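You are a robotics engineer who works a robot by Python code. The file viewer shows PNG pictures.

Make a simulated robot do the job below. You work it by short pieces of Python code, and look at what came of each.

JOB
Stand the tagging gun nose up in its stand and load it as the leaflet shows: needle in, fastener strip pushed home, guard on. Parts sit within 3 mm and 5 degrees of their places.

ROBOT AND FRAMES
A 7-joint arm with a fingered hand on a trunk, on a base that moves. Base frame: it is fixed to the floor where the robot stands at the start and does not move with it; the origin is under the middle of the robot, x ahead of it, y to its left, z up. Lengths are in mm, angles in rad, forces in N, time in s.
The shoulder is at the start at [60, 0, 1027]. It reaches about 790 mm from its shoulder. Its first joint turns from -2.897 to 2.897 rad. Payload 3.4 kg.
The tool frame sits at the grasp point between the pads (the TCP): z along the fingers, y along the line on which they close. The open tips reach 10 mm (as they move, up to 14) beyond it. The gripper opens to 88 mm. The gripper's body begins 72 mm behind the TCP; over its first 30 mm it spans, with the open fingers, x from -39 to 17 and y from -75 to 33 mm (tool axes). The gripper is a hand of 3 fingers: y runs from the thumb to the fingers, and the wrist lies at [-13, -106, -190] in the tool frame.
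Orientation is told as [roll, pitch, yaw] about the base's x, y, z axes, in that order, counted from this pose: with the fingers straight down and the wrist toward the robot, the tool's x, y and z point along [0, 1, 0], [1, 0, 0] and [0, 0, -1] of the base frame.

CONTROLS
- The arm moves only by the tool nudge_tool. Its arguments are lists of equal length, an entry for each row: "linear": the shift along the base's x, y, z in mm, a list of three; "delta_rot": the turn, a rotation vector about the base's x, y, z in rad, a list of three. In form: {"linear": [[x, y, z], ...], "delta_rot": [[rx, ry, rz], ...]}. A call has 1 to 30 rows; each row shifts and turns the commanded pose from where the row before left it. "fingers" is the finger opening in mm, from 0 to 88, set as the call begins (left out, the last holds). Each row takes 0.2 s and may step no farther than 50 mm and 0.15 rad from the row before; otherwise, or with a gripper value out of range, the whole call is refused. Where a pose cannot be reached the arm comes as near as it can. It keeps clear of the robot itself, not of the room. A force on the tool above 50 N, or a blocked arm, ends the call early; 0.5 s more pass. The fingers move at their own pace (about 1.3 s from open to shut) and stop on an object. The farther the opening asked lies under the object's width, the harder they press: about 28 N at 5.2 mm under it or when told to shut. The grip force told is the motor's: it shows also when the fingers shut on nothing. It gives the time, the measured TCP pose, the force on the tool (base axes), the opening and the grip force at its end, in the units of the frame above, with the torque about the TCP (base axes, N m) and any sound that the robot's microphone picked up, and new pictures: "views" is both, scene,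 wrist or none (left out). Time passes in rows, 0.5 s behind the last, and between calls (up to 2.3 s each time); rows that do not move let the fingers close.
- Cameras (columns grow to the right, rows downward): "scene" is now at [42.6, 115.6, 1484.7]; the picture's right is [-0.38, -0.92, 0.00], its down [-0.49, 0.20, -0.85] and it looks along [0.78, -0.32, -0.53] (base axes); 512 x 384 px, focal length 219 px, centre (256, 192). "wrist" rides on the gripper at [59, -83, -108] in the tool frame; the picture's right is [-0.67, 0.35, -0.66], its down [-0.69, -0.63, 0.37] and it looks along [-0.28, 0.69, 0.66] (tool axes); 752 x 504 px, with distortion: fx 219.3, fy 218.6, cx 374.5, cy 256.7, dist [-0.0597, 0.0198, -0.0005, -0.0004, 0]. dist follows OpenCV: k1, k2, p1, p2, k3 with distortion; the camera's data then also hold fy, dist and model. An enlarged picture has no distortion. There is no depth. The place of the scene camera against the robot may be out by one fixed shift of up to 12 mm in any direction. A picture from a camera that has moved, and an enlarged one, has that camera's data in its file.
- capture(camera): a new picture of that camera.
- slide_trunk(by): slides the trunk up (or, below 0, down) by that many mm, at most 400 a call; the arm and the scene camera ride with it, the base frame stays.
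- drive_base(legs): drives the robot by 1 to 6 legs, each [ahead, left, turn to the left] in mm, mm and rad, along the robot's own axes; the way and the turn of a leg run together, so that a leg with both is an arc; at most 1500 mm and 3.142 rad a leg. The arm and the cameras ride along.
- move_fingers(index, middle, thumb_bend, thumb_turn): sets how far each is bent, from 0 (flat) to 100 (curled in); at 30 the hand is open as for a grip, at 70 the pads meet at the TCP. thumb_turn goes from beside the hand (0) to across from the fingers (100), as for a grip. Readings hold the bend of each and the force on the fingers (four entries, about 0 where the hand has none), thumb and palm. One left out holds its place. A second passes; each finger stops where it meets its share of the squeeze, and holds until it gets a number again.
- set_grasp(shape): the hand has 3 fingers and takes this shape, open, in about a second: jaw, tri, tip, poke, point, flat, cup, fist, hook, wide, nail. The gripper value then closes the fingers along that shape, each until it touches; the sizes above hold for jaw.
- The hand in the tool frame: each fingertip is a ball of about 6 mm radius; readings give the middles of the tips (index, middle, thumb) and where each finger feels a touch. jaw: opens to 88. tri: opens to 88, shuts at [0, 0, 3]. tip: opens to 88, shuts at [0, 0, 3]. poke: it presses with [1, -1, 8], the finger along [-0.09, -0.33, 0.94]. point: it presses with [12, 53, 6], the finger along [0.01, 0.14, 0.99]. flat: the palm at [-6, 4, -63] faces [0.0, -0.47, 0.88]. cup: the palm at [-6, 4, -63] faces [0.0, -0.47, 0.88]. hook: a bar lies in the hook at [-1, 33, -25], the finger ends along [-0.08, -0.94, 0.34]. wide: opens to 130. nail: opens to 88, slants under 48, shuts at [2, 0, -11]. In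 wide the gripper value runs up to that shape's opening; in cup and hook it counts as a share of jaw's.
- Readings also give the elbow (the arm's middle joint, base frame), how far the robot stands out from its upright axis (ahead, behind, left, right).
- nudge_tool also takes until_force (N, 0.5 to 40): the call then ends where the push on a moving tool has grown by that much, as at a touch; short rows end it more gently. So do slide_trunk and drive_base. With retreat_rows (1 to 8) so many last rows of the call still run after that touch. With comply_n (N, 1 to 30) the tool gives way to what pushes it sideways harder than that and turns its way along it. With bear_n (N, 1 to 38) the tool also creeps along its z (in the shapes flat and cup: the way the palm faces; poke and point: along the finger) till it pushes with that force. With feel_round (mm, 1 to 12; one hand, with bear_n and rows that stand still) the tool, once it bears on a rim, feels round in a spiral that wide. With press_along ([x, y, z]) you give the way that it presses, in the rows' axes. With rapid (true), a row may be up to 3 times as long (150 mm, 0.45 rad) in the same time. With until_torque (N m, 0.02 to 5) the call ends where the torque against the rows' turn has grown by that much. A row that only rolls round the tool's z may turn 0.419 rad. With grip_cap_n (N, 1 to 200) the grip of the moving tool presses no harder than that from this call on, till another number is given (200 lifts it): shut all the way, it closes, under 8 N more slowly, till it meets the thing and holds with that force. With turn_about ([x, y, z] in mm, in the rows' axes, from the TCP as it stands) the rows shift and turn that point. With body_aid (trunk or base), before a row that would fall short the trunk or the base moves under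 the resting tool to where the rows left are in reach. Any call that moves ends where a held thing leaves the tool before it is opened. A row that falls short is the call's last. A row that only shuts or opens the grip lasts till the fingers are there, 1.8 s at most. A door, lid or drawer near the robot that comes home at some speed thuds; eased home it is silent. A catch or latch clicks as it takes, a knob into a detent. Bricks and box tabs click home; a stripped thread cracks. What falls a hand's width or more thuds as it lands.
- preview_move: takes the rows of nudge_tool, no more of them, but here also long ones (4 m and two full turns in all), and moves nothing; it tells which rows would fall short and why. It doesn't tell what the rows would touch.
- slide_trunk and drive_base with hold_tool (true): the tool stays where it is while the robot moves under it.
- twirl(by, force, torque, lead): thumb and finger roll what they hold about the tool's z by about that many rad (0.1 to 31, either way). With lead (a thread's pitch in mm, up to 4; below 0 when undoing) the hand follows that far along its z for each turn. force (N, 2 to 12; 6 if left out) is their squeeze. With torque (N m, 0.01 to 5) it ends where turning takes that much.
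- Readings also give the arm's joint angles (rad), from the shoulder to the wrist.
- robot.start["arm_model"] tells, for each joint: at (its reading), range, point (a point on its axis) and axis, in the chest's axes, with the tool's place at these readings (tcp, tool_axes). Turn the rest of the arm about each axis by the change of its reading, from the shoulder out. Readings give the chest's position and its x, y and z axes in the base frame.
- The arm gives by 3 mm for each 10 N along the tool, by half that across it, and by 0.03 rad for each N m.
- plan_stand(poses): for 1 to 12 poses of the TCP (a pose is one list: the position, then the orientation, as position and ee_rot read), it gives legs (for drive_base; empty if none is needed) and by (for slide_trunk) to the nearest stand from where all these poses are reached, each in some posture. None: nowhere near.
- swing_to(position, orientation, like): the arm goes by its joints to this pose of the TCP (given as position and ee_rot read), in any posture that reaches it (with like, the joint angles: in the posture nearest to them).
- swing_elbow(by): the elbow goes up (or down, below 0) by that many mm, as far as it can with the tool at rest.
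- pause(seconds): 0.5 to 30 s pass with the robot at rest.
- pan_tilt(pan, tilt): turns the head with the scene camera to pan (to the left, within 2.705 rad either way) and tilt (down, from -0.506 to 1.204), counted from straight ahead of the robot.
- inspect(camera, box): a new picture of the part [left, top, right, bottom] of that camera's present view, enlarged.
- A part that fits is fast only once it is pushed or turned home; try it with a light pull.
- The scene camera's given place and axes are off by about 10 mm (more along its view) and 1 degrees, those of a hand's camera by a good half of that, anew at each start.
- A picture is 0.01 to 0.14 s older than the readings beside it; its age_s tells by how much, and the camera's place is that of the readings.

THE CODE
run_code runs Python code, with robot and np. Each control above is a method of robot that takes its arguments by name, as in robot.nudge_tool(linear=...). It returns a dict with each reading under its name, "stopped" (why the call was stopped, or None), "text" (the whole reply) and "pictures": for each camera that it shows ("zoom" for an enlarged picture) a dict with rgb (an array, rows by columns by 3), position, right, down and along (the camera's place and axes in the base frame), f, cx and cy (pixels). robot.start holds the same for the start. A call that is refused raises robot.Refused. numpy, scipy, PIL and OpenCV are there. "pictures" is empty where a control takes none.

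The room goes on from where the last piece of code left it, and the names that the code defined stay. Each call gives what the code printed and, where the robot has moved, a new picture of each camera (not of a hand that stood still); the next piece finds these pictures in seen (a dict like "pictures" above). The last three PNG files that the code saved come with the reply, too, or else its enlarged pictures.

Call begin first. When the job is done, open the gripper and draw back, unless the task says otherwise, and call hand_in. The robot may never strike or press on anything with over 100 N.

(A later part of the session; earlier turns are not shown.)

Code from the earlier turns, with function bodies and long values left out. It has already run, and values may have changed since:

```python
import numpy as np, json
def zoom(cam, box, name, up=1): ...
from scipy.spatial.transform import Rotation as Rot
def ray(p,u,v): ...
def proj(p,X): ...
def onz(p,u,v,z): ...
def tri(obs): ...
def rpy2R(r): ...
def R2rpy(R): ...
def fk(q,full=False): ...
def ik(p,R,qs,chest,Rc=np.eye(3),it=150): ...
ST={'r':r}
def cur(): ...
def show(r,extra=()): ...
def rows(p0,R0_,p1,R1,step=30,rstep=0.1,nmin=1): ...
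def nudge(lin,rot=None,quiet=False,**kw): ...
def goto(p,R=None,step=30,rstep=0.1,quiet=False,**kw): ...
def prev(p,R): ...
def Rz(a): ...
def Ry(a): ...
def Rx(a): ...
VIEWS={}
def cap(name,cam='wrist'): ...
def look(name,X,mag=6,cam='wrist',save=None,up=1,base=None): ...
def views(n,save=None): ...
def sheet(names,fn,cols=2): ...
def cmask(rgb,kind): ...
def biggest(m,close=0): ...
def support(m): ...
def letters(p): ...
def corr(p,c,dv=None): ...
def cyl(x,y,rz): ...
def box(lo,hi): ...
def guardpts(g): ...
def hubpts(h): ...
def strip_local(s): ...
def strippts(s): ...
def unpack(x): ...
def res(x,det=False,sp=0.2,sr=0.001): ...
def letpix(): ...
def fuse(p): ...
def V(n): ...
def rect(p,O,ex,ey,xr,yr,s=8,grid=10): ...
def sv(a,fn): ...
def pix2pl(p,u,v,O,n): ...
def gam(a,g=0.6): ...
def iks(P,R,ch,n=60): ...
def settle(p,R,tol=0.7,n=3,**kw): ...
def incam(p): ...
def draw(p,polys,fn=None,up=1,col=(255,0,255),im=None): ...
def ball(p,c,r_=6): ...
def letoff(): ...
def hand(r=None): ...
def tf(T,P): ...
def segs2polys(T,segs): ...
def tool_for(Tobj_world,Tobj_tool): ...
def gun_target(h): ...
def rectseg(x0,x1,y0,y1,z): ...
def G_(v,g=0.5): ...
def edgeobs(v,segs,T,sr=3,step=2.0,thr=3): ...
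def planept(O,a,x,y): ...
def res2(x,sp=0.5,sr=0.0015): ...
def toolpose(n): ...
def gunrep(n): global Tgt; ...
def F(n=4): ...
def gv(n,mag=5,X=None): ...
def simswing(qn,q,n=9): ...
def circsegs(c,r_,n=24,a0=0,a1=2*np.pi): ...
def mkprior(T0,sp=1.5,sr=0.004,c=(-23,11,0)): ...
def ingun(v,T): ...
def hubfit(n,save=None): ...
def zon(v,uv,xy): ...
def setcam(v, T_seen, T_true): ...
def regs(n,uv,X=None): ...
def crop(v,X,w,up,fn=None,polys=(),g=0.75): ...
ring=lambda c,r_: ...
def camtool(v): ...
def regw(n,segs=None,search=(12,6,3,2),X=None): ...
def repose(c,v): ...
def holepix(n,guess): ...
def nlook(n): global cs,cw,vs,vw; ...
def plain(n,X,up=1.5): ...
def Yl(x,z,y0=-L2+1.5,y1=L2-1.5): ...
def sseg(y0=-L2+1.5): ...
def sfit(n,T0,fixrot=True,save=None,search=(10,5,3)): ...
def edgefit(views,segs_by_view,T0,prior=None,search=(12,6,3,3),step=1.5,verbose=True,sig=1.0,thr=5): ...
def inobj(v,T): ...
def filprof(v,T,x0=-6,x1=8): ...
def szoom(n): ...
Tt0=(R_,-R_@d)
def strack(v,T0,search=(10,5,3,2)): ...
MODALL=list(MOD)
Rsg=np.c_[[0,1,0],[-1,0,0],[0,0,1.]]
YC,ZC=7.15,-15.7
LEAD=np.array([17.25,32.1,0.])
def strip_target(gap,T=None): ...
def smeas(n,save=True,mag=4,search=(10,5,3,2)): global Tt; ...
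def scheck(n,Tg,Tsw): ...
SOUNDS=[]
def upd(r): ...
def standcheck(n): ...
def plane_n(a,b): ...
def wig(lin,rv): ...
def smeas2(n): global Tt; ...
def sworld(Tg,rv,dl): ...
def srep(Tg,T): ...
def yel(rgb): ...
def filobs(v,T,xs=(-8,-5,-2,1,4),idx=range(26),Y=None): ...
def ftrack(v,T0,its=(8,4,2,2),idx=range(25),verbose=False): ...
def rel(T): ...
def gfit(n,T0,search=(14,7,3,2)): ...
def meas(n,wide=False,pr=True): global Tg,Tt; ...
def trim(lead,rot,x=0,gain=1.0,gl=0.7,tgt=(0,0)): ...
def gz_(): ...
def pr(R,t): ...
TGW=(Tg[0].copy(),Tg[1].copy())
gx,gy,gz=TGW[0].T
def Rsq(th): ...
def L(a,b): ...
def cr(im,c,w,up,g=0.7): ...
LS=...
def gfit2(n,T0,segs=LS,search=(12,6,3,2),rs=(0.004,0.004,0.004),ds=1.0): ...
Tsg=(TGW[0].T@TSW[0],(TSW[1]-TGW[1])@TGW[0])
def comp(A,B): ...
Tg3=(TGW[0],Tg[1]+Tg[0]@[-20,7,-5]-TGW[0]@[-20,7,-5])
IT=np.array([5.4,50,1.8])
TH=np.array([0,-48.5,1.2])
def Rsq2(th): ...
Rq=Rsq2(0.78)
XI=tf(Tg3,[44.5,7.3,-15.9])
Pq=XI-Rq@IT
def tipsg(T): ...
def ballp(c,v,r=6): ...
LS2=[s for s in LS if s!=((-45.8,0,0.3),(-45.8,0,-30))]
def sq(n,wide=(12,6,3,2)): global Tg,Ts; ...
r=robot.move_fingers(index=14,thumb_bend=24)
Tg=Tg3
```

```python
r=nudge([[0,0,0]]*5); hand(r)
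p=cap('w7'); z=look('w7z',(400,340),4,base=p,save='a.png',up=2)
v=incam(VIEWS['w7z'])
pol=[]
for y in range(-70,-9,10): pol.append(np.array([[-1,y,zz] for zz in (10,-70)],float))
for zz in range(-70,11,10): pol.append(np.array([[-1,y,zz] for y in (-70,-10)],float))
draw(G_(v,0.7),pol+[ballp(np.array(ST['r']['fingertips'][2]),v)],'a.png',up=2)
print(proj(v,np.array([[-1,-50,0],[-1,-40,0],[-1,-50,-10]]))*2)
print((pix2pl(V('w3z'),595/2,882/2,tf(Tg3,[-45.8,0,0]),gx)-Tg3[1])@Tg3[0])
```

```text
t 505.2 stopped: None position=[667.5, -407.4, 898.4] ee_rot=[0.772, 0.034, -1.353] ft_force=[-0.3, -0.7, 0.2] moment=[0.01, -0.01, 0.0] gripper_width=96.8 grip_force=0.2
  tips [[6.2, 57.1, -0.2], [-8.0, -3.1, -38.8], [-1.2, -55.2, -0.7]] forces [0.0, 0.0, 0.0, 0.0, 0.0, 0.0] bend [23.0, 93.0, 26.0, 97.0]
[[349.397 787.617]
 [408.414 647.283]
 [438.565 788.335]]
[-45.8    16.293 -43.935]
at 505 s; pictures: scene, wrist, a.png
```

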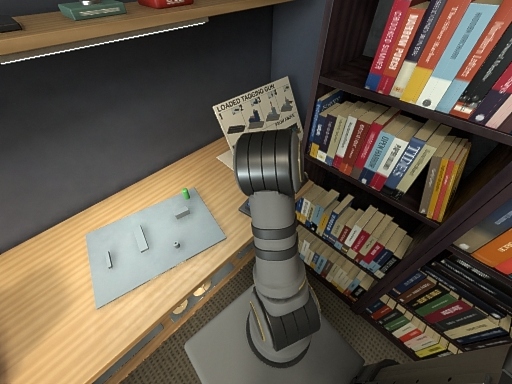

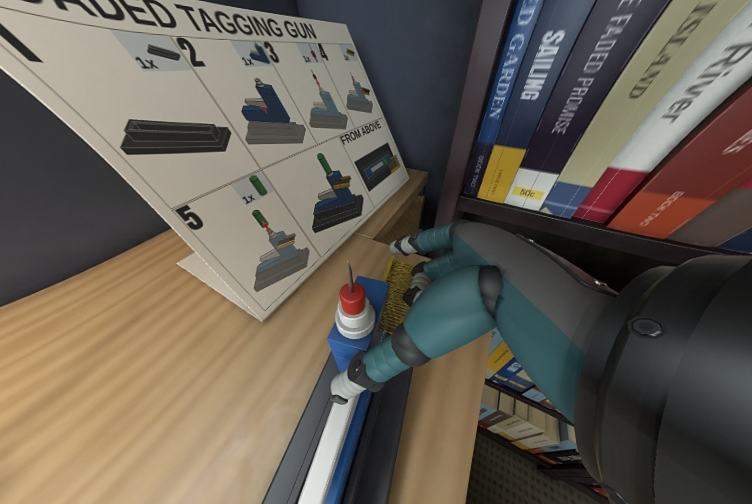

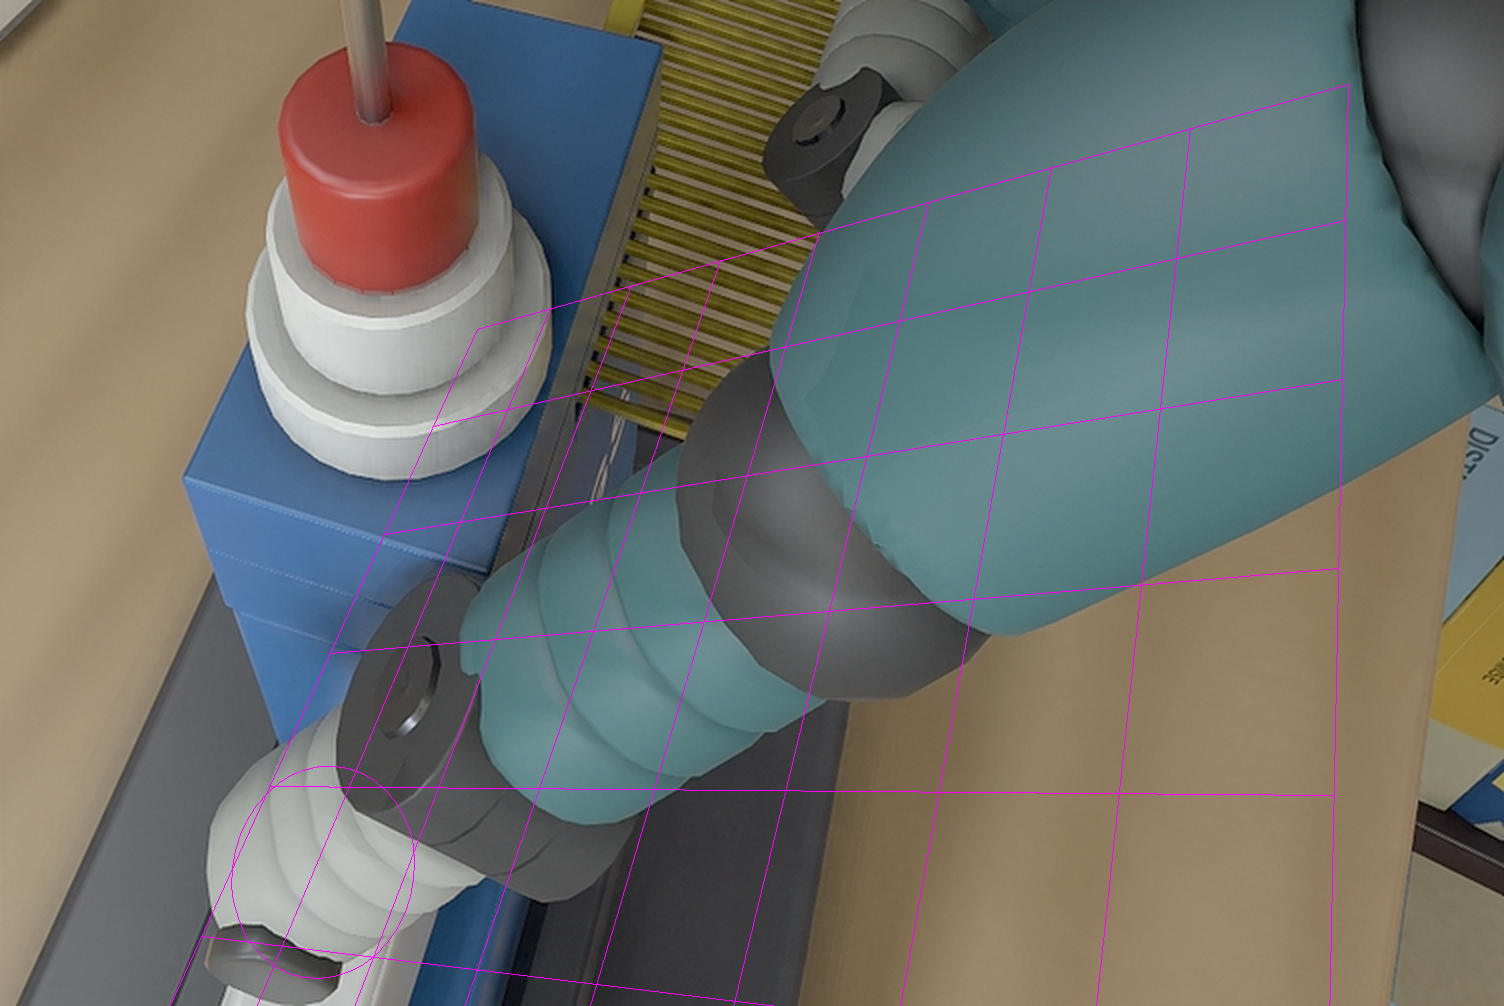

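```python
print(SOUNDS)
r=nudge([[0,0,0]]*2,grip_cap_n=200,quiet=True)
r=robot.move_fingers(index=26); upd(r); hand(r)
sq('w8')
tg=tipsg(Tg)[0]; print(tg)
d=np.array([0,7.3-tg[1],-15.9-tg[2]])
nudge([Tg[0]@d/2]*2+[[0,0,0]]*2)
print(tipsg(Tg)[0])
r=nudge([-gx*1.5]*8,until_force=1.5); hand(r); print(F())
sq('w9')
```

```text
[]
  tips [[4.7, 52.8, 1.3], [-8.0, -3.1, -38.8], [-1.2, -55.2, -0.7]] forces [0.1, 0.1, 0.1, 0.1, 0.0, 0.0] bend [26.0, 93.0, 26.0, 97.0]
edgefit n 113 median 0.24
gun [0.431 0.097 0.499] [-0.001  0.004  0.   ] tips in gun [ 46.913   7.314 -16.771 -61.265   6.835 -16.341]
[ 46.777   7.747 -16.   ]
t 507.9 stopped: None position=[666.1, -407.6, 896.7] ee_rot=[0.772, 0.034, -1.353] ft_force=[0.2, 0.4, -0.2] moment=[-0.04, 0.0, 0.0] gripper_width=94.1 grip_force=0.0
[ 47.704   5.931 -16.614]
t 510.0 stopped: stopped in row 8: the force on the tool changed by as much as was asked; the commanded pose now lies on the row's line, as far along as the tool got position=[663.7, -402.4, 899.2] ee_rot=[0.771, 0.032, -1.357] ft_force=[0.3, -4.4, 1.8] moment=[-0.05, -0.01, -0.01] gripper_width=92.3 grip_force=2.9
   >> touch: [[4.8, 47.7, 0.9], [-14.0, 26.0, -19.5], -]
  tips [[6.5, 51.3, 0.9], [-8.0, -3.1, -38.8], [-1.2, -55.2, -0.7]] forces [4.7, 0.4, 0.1, 0.0, 0.0, 0.0] bend [28.0, 93.0, 26.0, 97.0]
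   touch [[4.8, 47.7, 0.9], [-14.0, 26.0, -19.5], None]
  F stand frame [ 2.018 -0.623  0.53 ] M [-0.032 -0.043 -0.02 ] pos [664.1, -402.1, 898.3]
[-0.09 -2.11  0.53]
edgefit n 113 median 0.23
gun [0.675 0.579 1.042] [-0.003  0.004  0.001] tips in gun [ 41.152   3.866 -15.523 -67.911   4.837 -16.477]
at 511 s; pictures: scene, wrist, a.png
```

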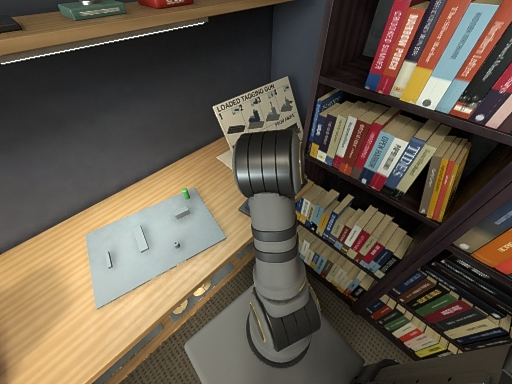

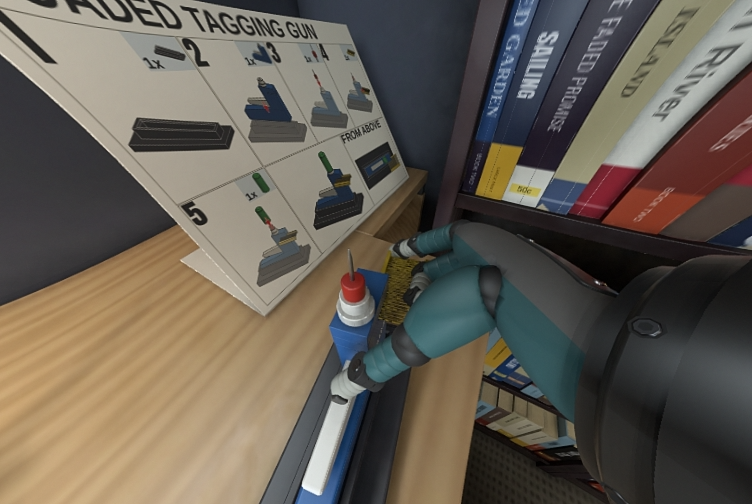

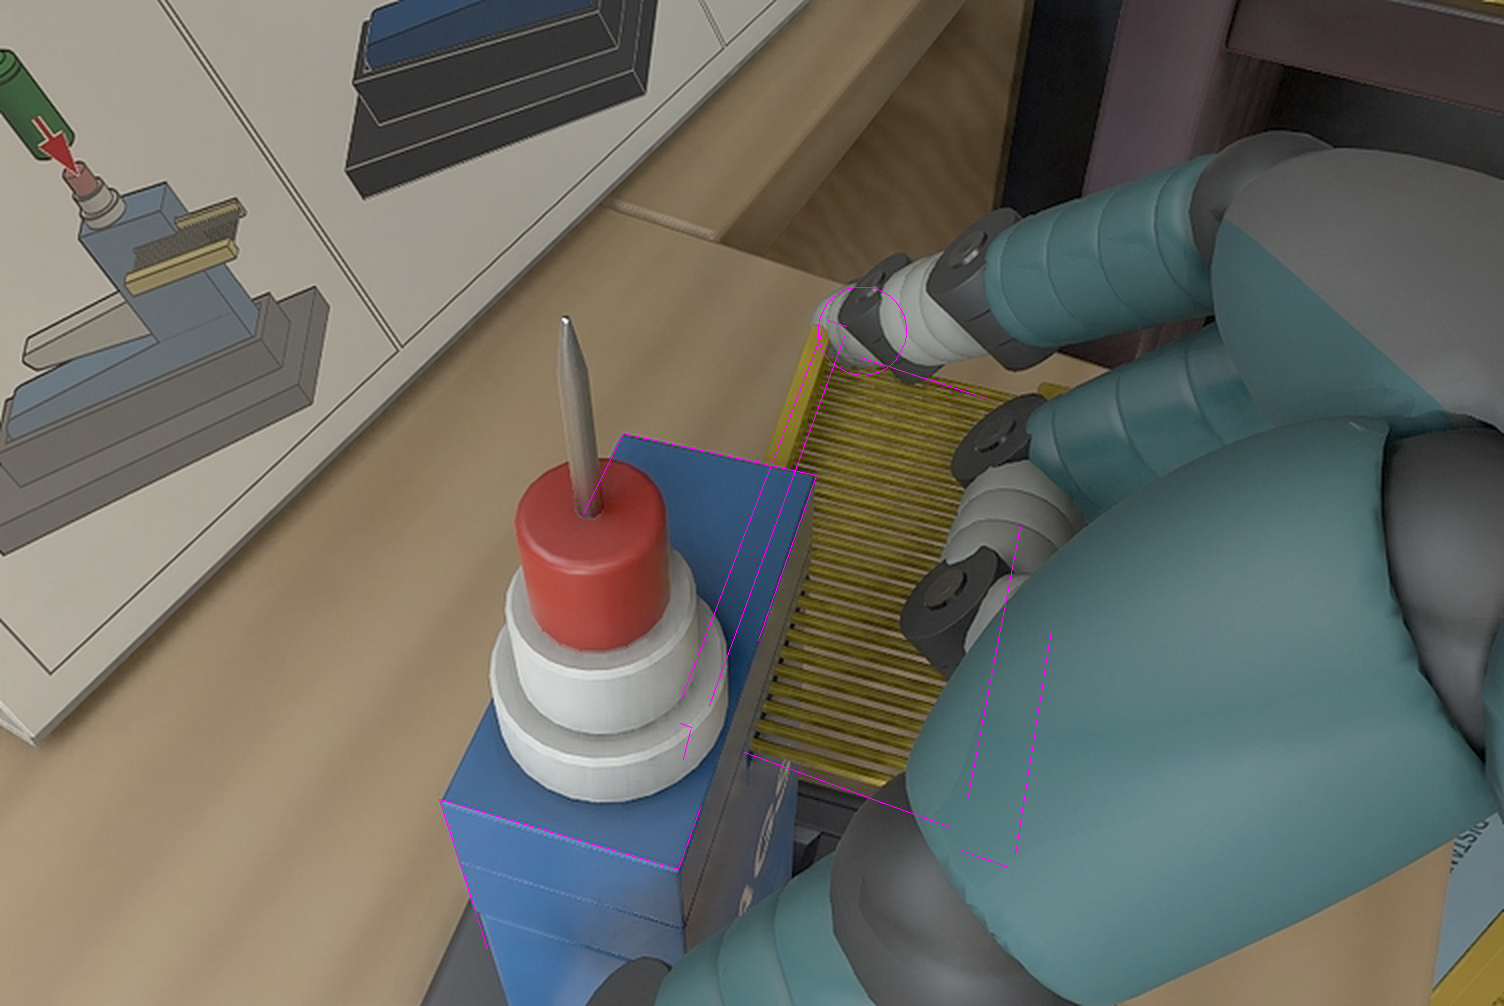

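```python
r=nudge([gx*1.5]*4+[[0,0,0]]*2); hand(r)
sq('w10')
```

```text
t 512.9 stopped: None position=[664.2, -406.7, 897.9] ee_rot=[0.772, 0.034, -1.353] ft_force=[0.6, 0.5, 0.0] moment=[-0.01, 0.01, 0.03] gripper_width=94.6 grip_force=0.0
  tips [[4.7, 54.7, 0.1], [-8.0, -3.1, -38.8], [-1.2, -55.2, -0.7]] forces [0.1, 0.0, 0.0, 0.0, 0.0, 0.1] bend [25.0, 93.0, 26.0, 97.0]
edgefit n 112 median 0.22
gun [-0.032  0.048  1.203] [-0.003  0.005  0.002] tips in gun [ 46.751   3.37  -16.563 -63.307   4.04  -17.101]
at 513 s; pictures: scene, wrist, a.png
```

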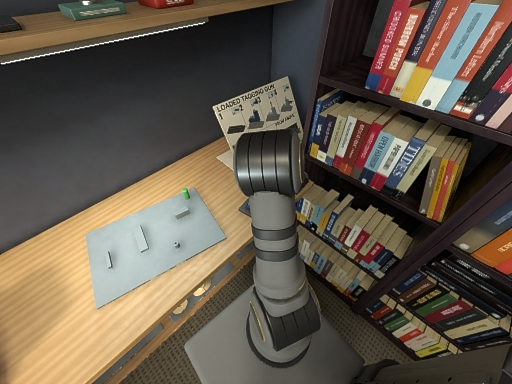

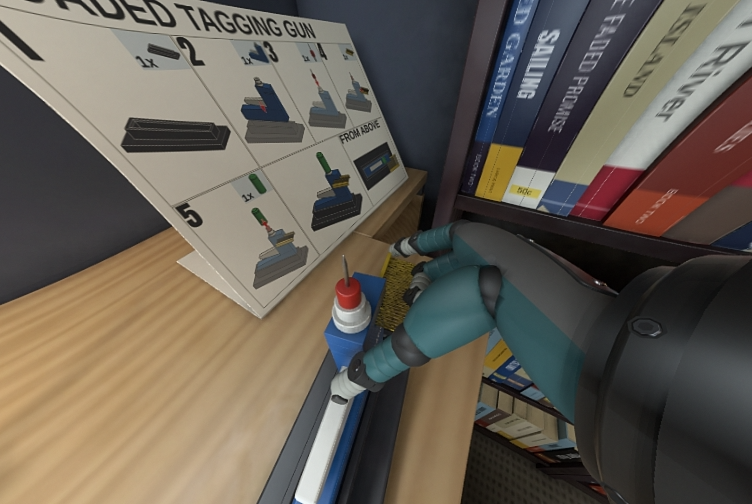

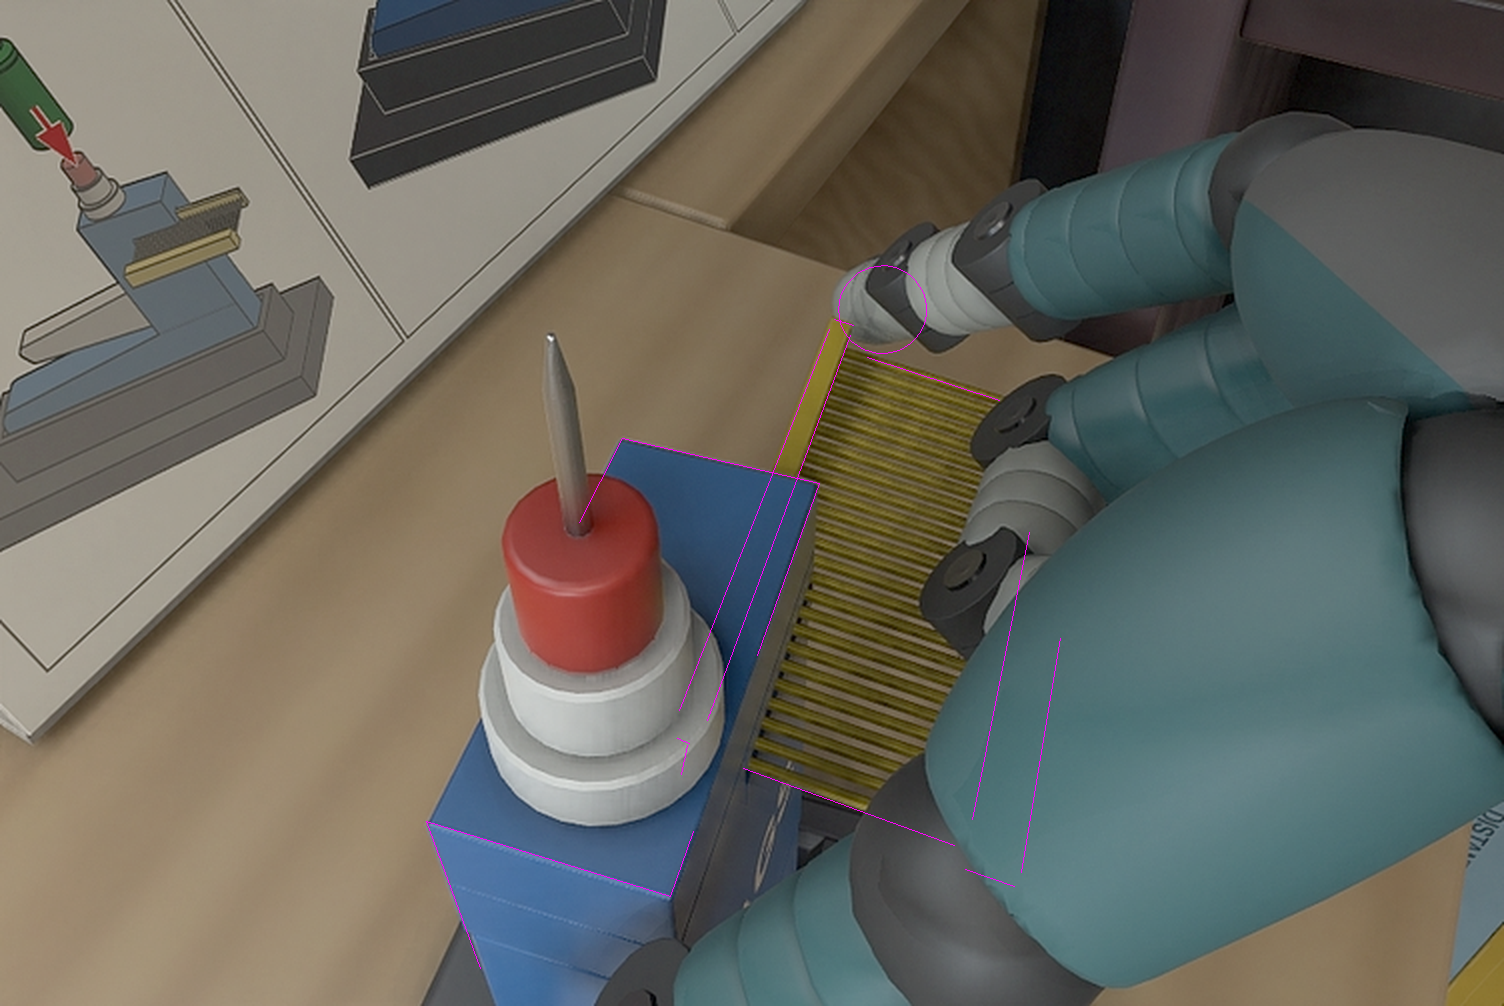

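```python
r=robot.move_fingers(middle=100); upd(r); hand(r)
nudge([gy*1.1+gz*0.2]*3+[[0,0,0]]*2); print(tipsg(Tg)[0])
sq('w11')
r=nudge([-gx*1.0]*6,until_force=1.5); hand(r); F()
sq('w12')
```

```text
tips [[4.7, 54.7, 0.1], [-7.3, -5.7, -47.4], [-1.2, -55.2, -0.7]] forces [0.1, 0.1, 0.0, 0.1, 0.0, 0.0] bend [25.0, 100.0, 26.0, 97.0]
t 514.8 stopped: None position=[667.6, -406.2, 898.0] ee_rot=[0.772, 0.034, -1.353] ft_force=[0.5, 0.8, 0.2] moment=[-0.03, 0.0, -0.01] gripper_width=94.6 grip_force=0.1
[ 47.986   7.067 -16.219]
edgefit n 113 median 0.25
gun [ 0.099 -0.277  0.435] [-0.005  0.007  0.001] tips in gun [ 47.26    7.415 -15.784 -62.797   7.995 -16.449]
t 516.5 stopped: stopped in row 6: the force on the tool changed by as much as was asked; the commanded pose now lies on the row's line, as far along as the tool got position=[668.2, -403.6, 897.8] ee_rot=[0.772, 0.033, -1.356] ft_force=[1.3, -2.2, -0.1] moment=[-0.03, 0.02, -0.03] gripper_width=92.9 grip_force=1.6
   >> touch: [[5.6, 48.1, -1.5], -, -]
  tips [[5.6, 52.3, 0.9], [-7.3, -5.7, -47.4], [-1.2, -55.2, -0.7]] forces [2.4, 0.2, 0.1, 0.1, 0.0, 0.1] bend [28.0, 100.0, 26.0, 97.0]
   touch [[5.6, 48.1, -1.5], None, None]
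  F stand frame [ 2.365 -0.445  0.73 ] M [-0.017 -0.026  0.   ] pos [667.3, -402.8, 898.4]
edgefit n 113 median 0.2
gun [-0.262  2.312  1.446] [-0.009  0.002 -0.   ] tips in gun [ 44.395   6.792 -14.976 -66.256   6.418 -16.539]
at 518 s; pictures: scene, wrist, a.png
```

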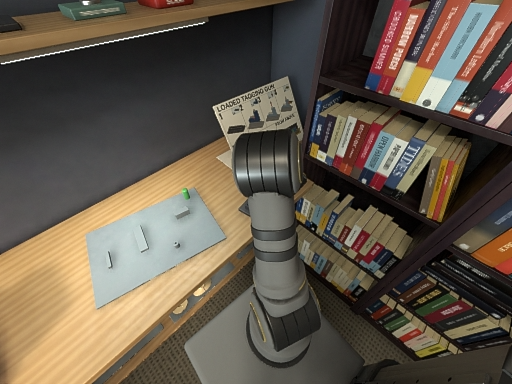

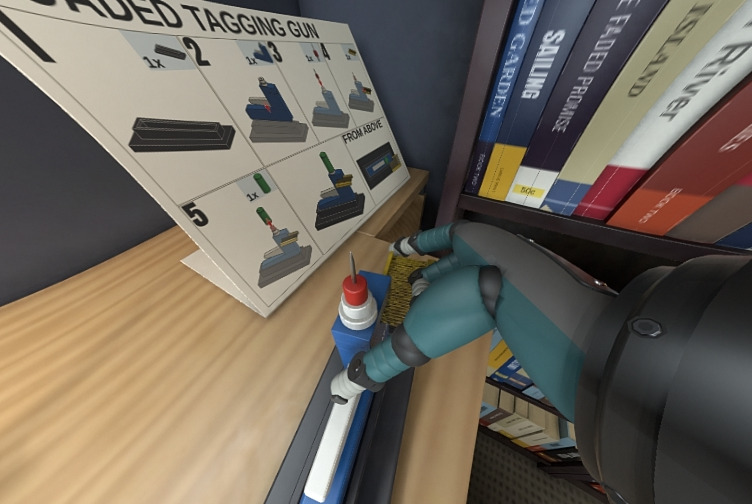

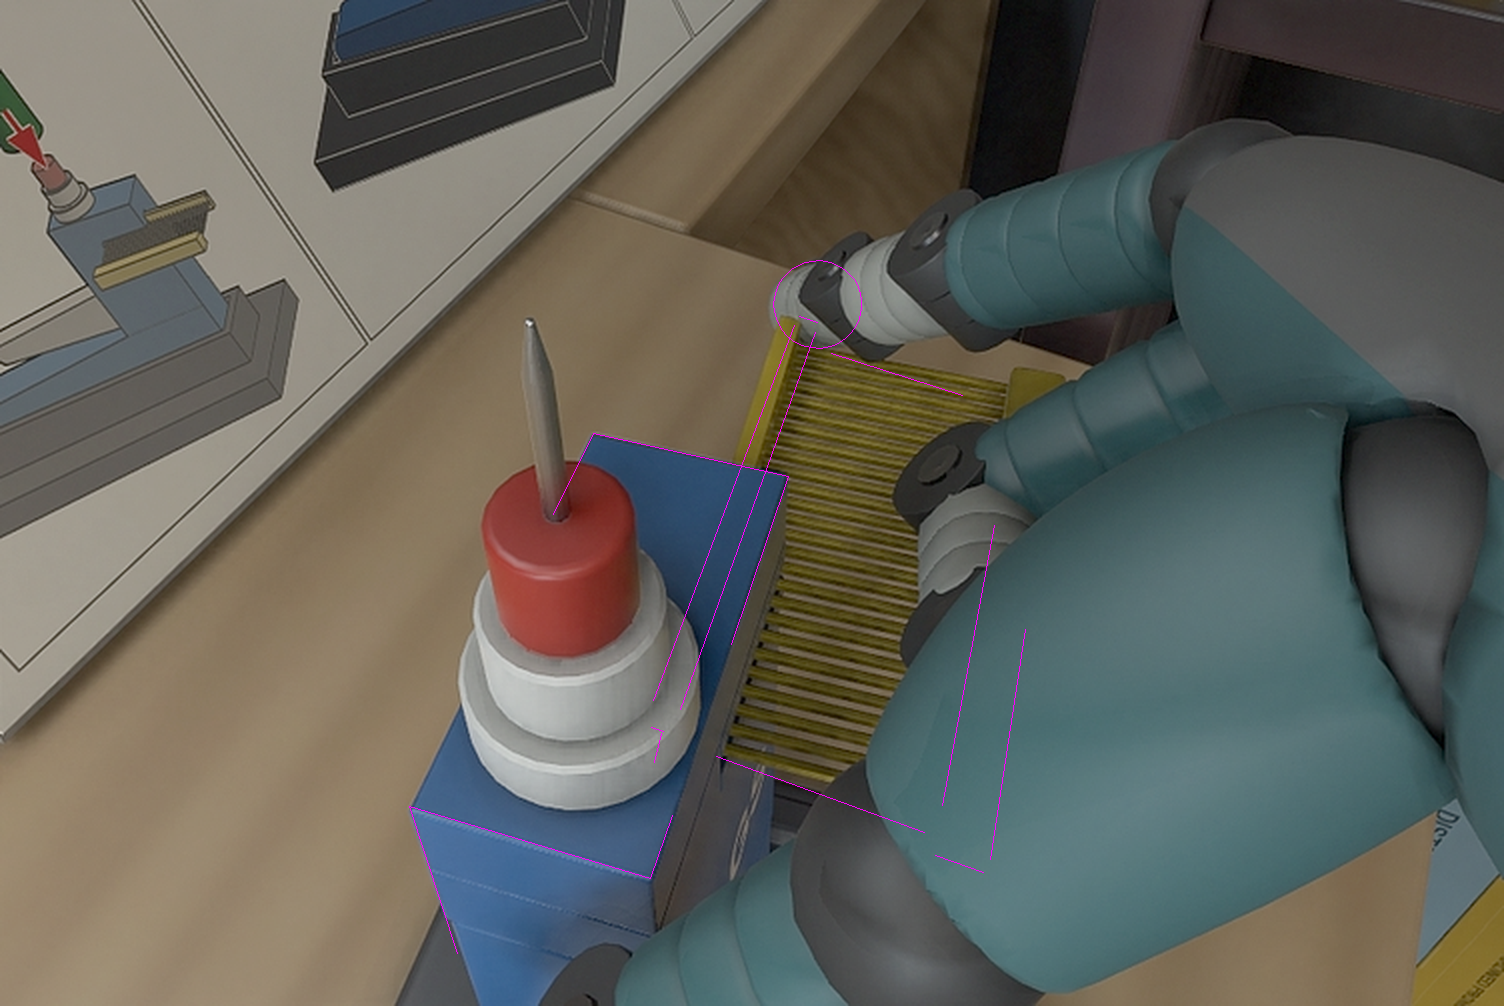

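```python
SS=[MODALL[0],MODALL[1]]
SS=[(np.array([18.7,-29.5,4.45]),np.array([18.7,0,4.45])),(np.array([15.8,-29.5,4.45]),np.array([15.8,0,4.45])),(np.array([-11,-30.45,0.3]),np.array([10,-30.45,0.3])),(np.array([-2,30.7,-0.3]),np.array([9,30.7,-0.3])),(np.array([-11.6,-30,3.1]),np.array([-11.6,-25,3.1]))]
def sfit(n,Tg,r0=None):
    v=G_(V(n),0.7); best=None
    for roll in ([-0.15,-0.075,0,0.075,0.15] if r0 is None else [r0]):
        T0=sworld(Tg,[roll,0,0],[0,0,0])
        def pr(R,t):
            l=(tf((R,t),LEAD)-Tg[1])@Tg[0]-[-25.9,YC,ZC]; return np.r_[l/np.array([0.3,0.5,0.5]),(Rot.from_matrix(Tg[0].T@R@Rsg.T).as_rotvec()-[roll,0,0])/np.array([0.1,0.03,0.03])]
        T=edgefit([v],[SS],T0,prior=pr,search=(5,3,2),step=1,verbose=False,sig=1.0)
        Y=yel(v['rgb']); P=np.array([[x,y,0.4] for x in np.linspace(0,9,6) for y in 30.1-2.5*0-2.414*np.arange(0,25)])
        o=edgeobs(v,SS,T,1,1,5); sc=len(o)
        rot=np.degrees(Rot.from_matrix(Tg[0].T@T[0]@Rsg.T).as_rotvec())
        print('   ',roll,sc,rot,(tf(T,LEAD)-Tg[1])@Tg[0]-[0,YC,ZC])
        if best is None or sc>best[0]: best=(sc,T)
    draw(v,segs2polys(Tg,LS2)+segs2polys(best[1],SS),'b.png',up=2); return best[1]
Ts=sfit('w12z',Tg)
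for i in range(3):
    r=nudge([-gx*0.5]*2+[[0,0,0]]); hand(r); f=F()
    if f@gx>7: break
sq('w13')
```

```text
-0.15 86 [-6.251 -1.081  1.397] [-25.508  -0.897   0.422]
    -0.075 88 [-0.518  1.124  1.901] [-25.673  -0.451   0.284]
    0 88 [-0.683  0.788  1.867] [-25.851  -0.451   0.025]
    0.075 88 [3.115 0.951 1.966] [-25.719  -0.276   0.213]
    0.15 86 [12.801 -0.089  1.061] [-25.437  -1.691   0.19 ]
t 519.4 stopped: None position=[667.1, -403.0, 898.9] ee_rot=[0.771, 0.033, -1.358] ft_force=[0.6, -4.6, 1.5] moment=[-0.04, 0.01, -0.07] gripper_width=90.7 grip_force=3.1
   >> touch: [[4.5, 47.1, -1.4], [-15.2, 17.9, -23.3], -]
  tips [[5.7, 51.0, 2.3], [-7.3, -5.7, -47.4], [-1.2, -55.2, -0.7]] forces [5.8, 0.7, 0.1, 0.0, 0.1, 0.0] bend [29.0, 100.0, 26.0, 97.0]
   touch [[4.5, 47.1, -1.4], [-15.2, 17.9, -23.3], None]
  F stand frame [ 1.324 -0.234  0.51 ] M [-0.012 -0.007  0.01 ] pos [666.8, -401.0, 898.5]
t 522.1 stopped: None position=[668.0, -400.5, 899.2] ee_rot=[0.771, 0.033, -1.355] ft_force=[-1.2, -0.6, 0.5] moment=[-0.04, -0.02, -0.03] gripper_width=95.7 grip_force=0.4
   >> touch: [[9.2, 50.3, -2.2], [-14.4, 18.1, -21.0], -]
  tips [[7.2, 55.3, 0.2], [-7.8, -6.2, -49.4], [-1.2, -55.2, -0.7]] forces [0.5, 0.2, 0.0, 0.0, 0.0, 0.1] bend [24.0, 100.0, 26.0, 97.0]
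   touch [[9.2, 50.3, -2.2], [-14.4, 18.1, -21.0], None]
  F stand frame [ 1.34  -0.135  0.96 ] M [ 0.007 -0.012  0.02 ] pos [668.1, -400.2, 899.0]
t 524.7 stopped: None position=[667.1, -400.3, 899.6] ee_rot=[0.771, 0.031, -1.358] ft_force=[-0.3, -3.4, 0.8] moment=[-0.03, 0.02, -0.01] gripper_width=93.4 grip_force=1.7
   >> touch: [[5.9, 49.8, -0.2], [-14.6, 17.3, -23.2], -]
  tips [[5.3, 54.1, -0.3], [-7.8, -6.2, -49.4], [-1.2, -55.2, -0.7]] forces [3.1, 0.7, 0.0, 0.0, 0.0, 0.0] bend [26.0, 100.0, 26.0, 97.0]
   touch [[5.9, 49.8, -0.2], [-14.6, 17.3, -23.2], None]
  F stand frame [ 1.08  -0.573  0.57 ] M [-0.029  0.008 -0.03 ] pos [667.2, -399.9, 898.2]
edgefit n 113 median 0.19
gun [0.227 0.363 0.987] [-0.011  0.003 -0.001] tips in gun [ 42.393   6.864 -15.616 -68.627   8.596 -16.48 ]
at 526 s; pictures: scene, wrist, b.png, a.png
```

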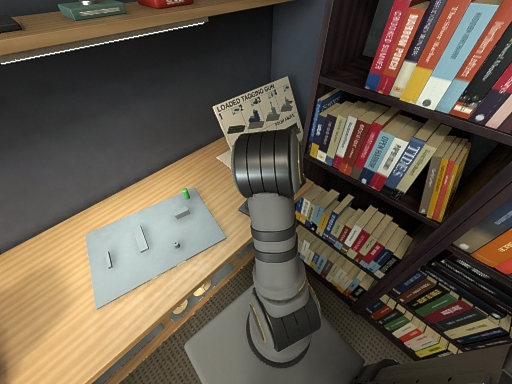

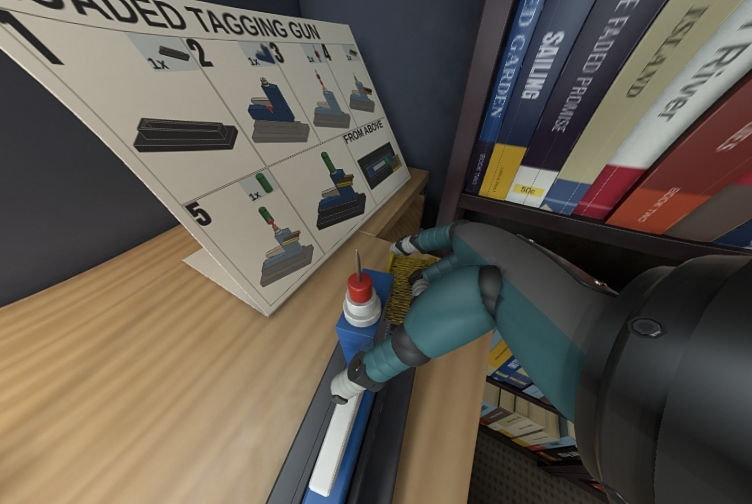

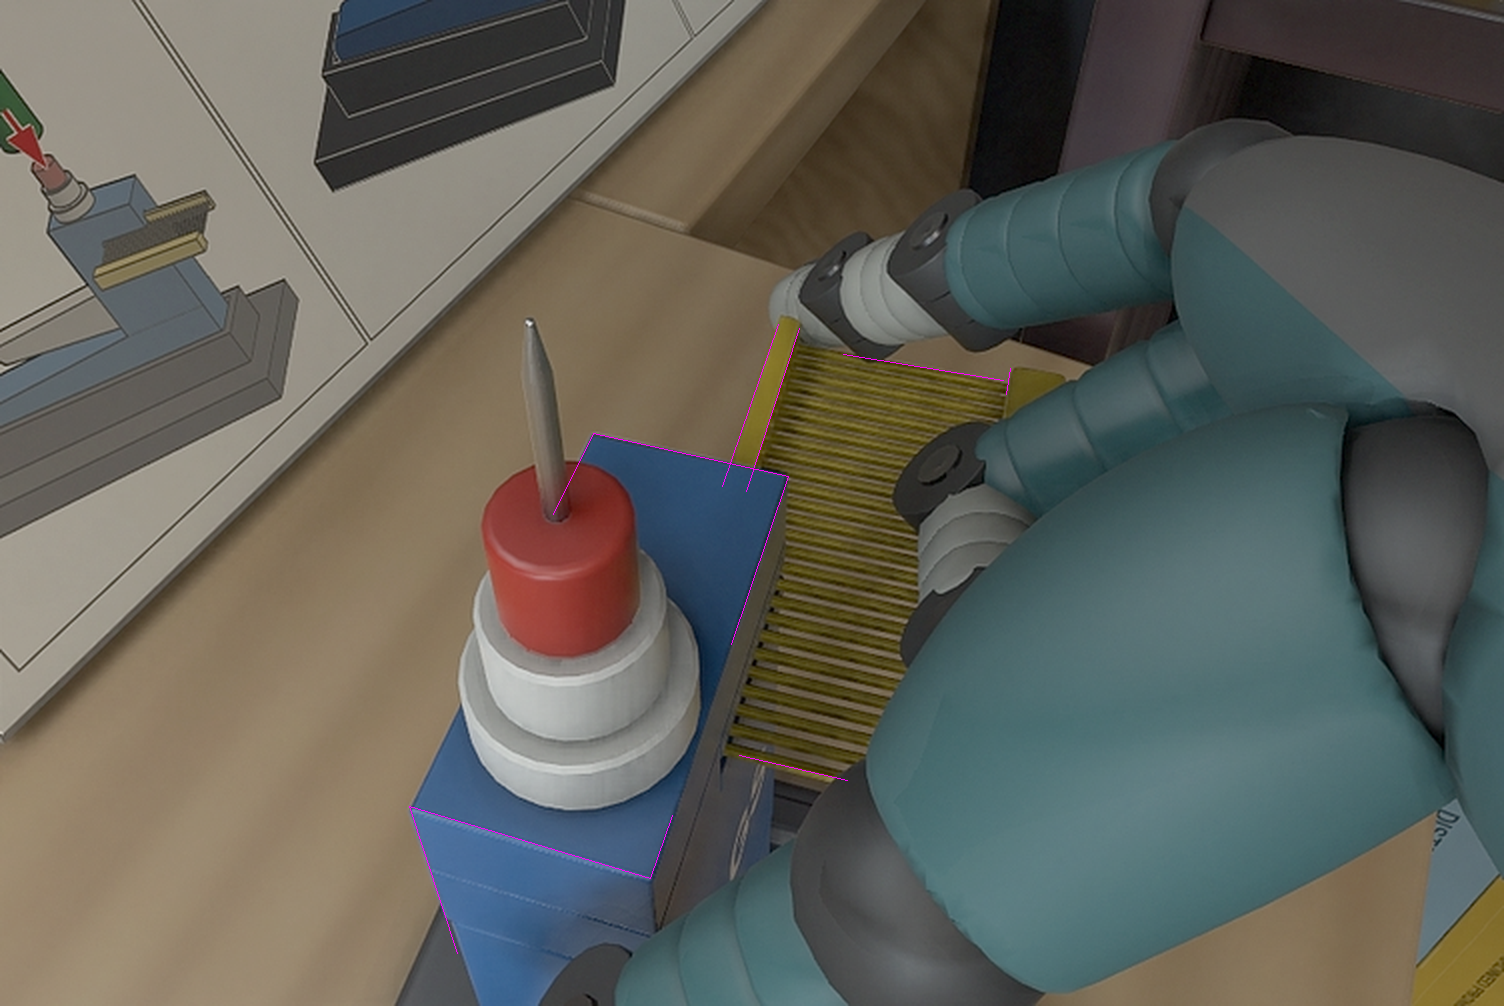

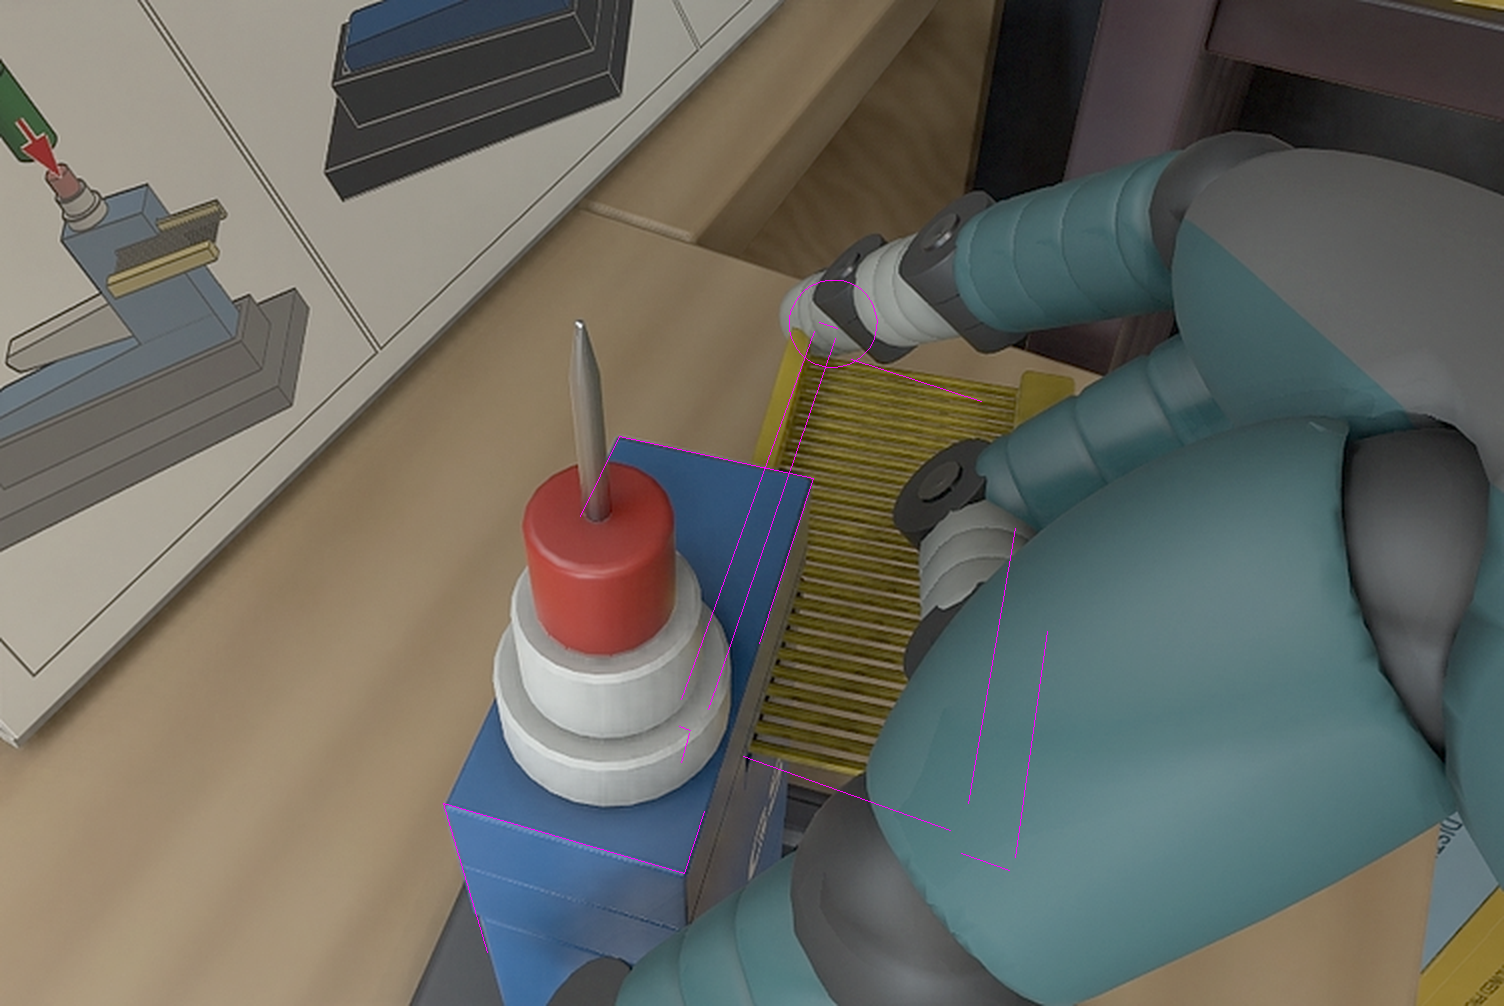

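```python
nudge([gx*2]*4+[[0,0,0]]); 
p0,R_=cur()
goto(p0-R_[:,2]*25+[0,0,12],R_,step=6,until_force=3,quiet=True)
goto(p0-R_[:,2]*60+[0,0,70],R_,step=15)
p=cap('w14'); z=look('w14z',tf(TGW,[-5,3,-10]),4,base=p)
Tg=gfit2('w14z',Tg3); print((tf(Tg,[-20,7,-5])-tf(Tg3,[-20,7,-5]))@TGW[0],Rot.from_matrix(TGW[0].T@Tg[0]).as_rotvec())
draw(G_(V('w14z'),0.7),segs2polys(Tg,LS)+segs2polys(comp(Tg,Tsg),MODALL),'a.png',up=2)
r=robot.set_grasp(shape='tri'); upd(r)
print(Tt0)
Rh=np.c_[-gx,gy,-gz]
Ph=tf(TGW,[6.2+19,7.15-17.25,-15.7+2.5]); print(Ph)
prev(Ph+[0,0,110],Rh)
```

```text
t 527.9 stopped: None position=[668.1, -405.9, 898.1] ee_rot=[0.772, 0.034, -1.355] ft_force=[0.0, -0.4, -0.5] moment=[-0.05, 0.03, 0.0] gripper_width=97.1 grip_force=0.2
t 532.1 stopped: None position=[628.9, -416.5, 1011.4] ee_rot=[0.771, 0.032, -1.356] ft_force=[0.5, 0.4, 0.2] moment=[0.0, -0.01, -0.03] gripper_width=92.2 grip_force=0.1 joint angles=[0.386, -0.003, -0.592, 2.164, 1.323, 0.316, -0.503] elbow=[311.9, -114.6, 1285.6]
edgefit n 131 median 0.26
[0.227 0.693 0.223] [ 0.     0.001 -0.003]
(array([[-0.001,  1.   , -0.004],
       [ 1.   ,  0.001,  0.003],
       [ 0.003, -0.004, -1.   ]]), array([14.821, -0.512,  3.455]))
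[ 659.492 -441.731  902.576]
every row is in reach
fingertips at the last pose, as now bent (base frame): [[704.0, -422.0, 1010.0], [705.0, -437.0, 1008.0], [609.0, -455.0, 1012.0]]
at 533 s; pictures: scene, wrist, a.png
```

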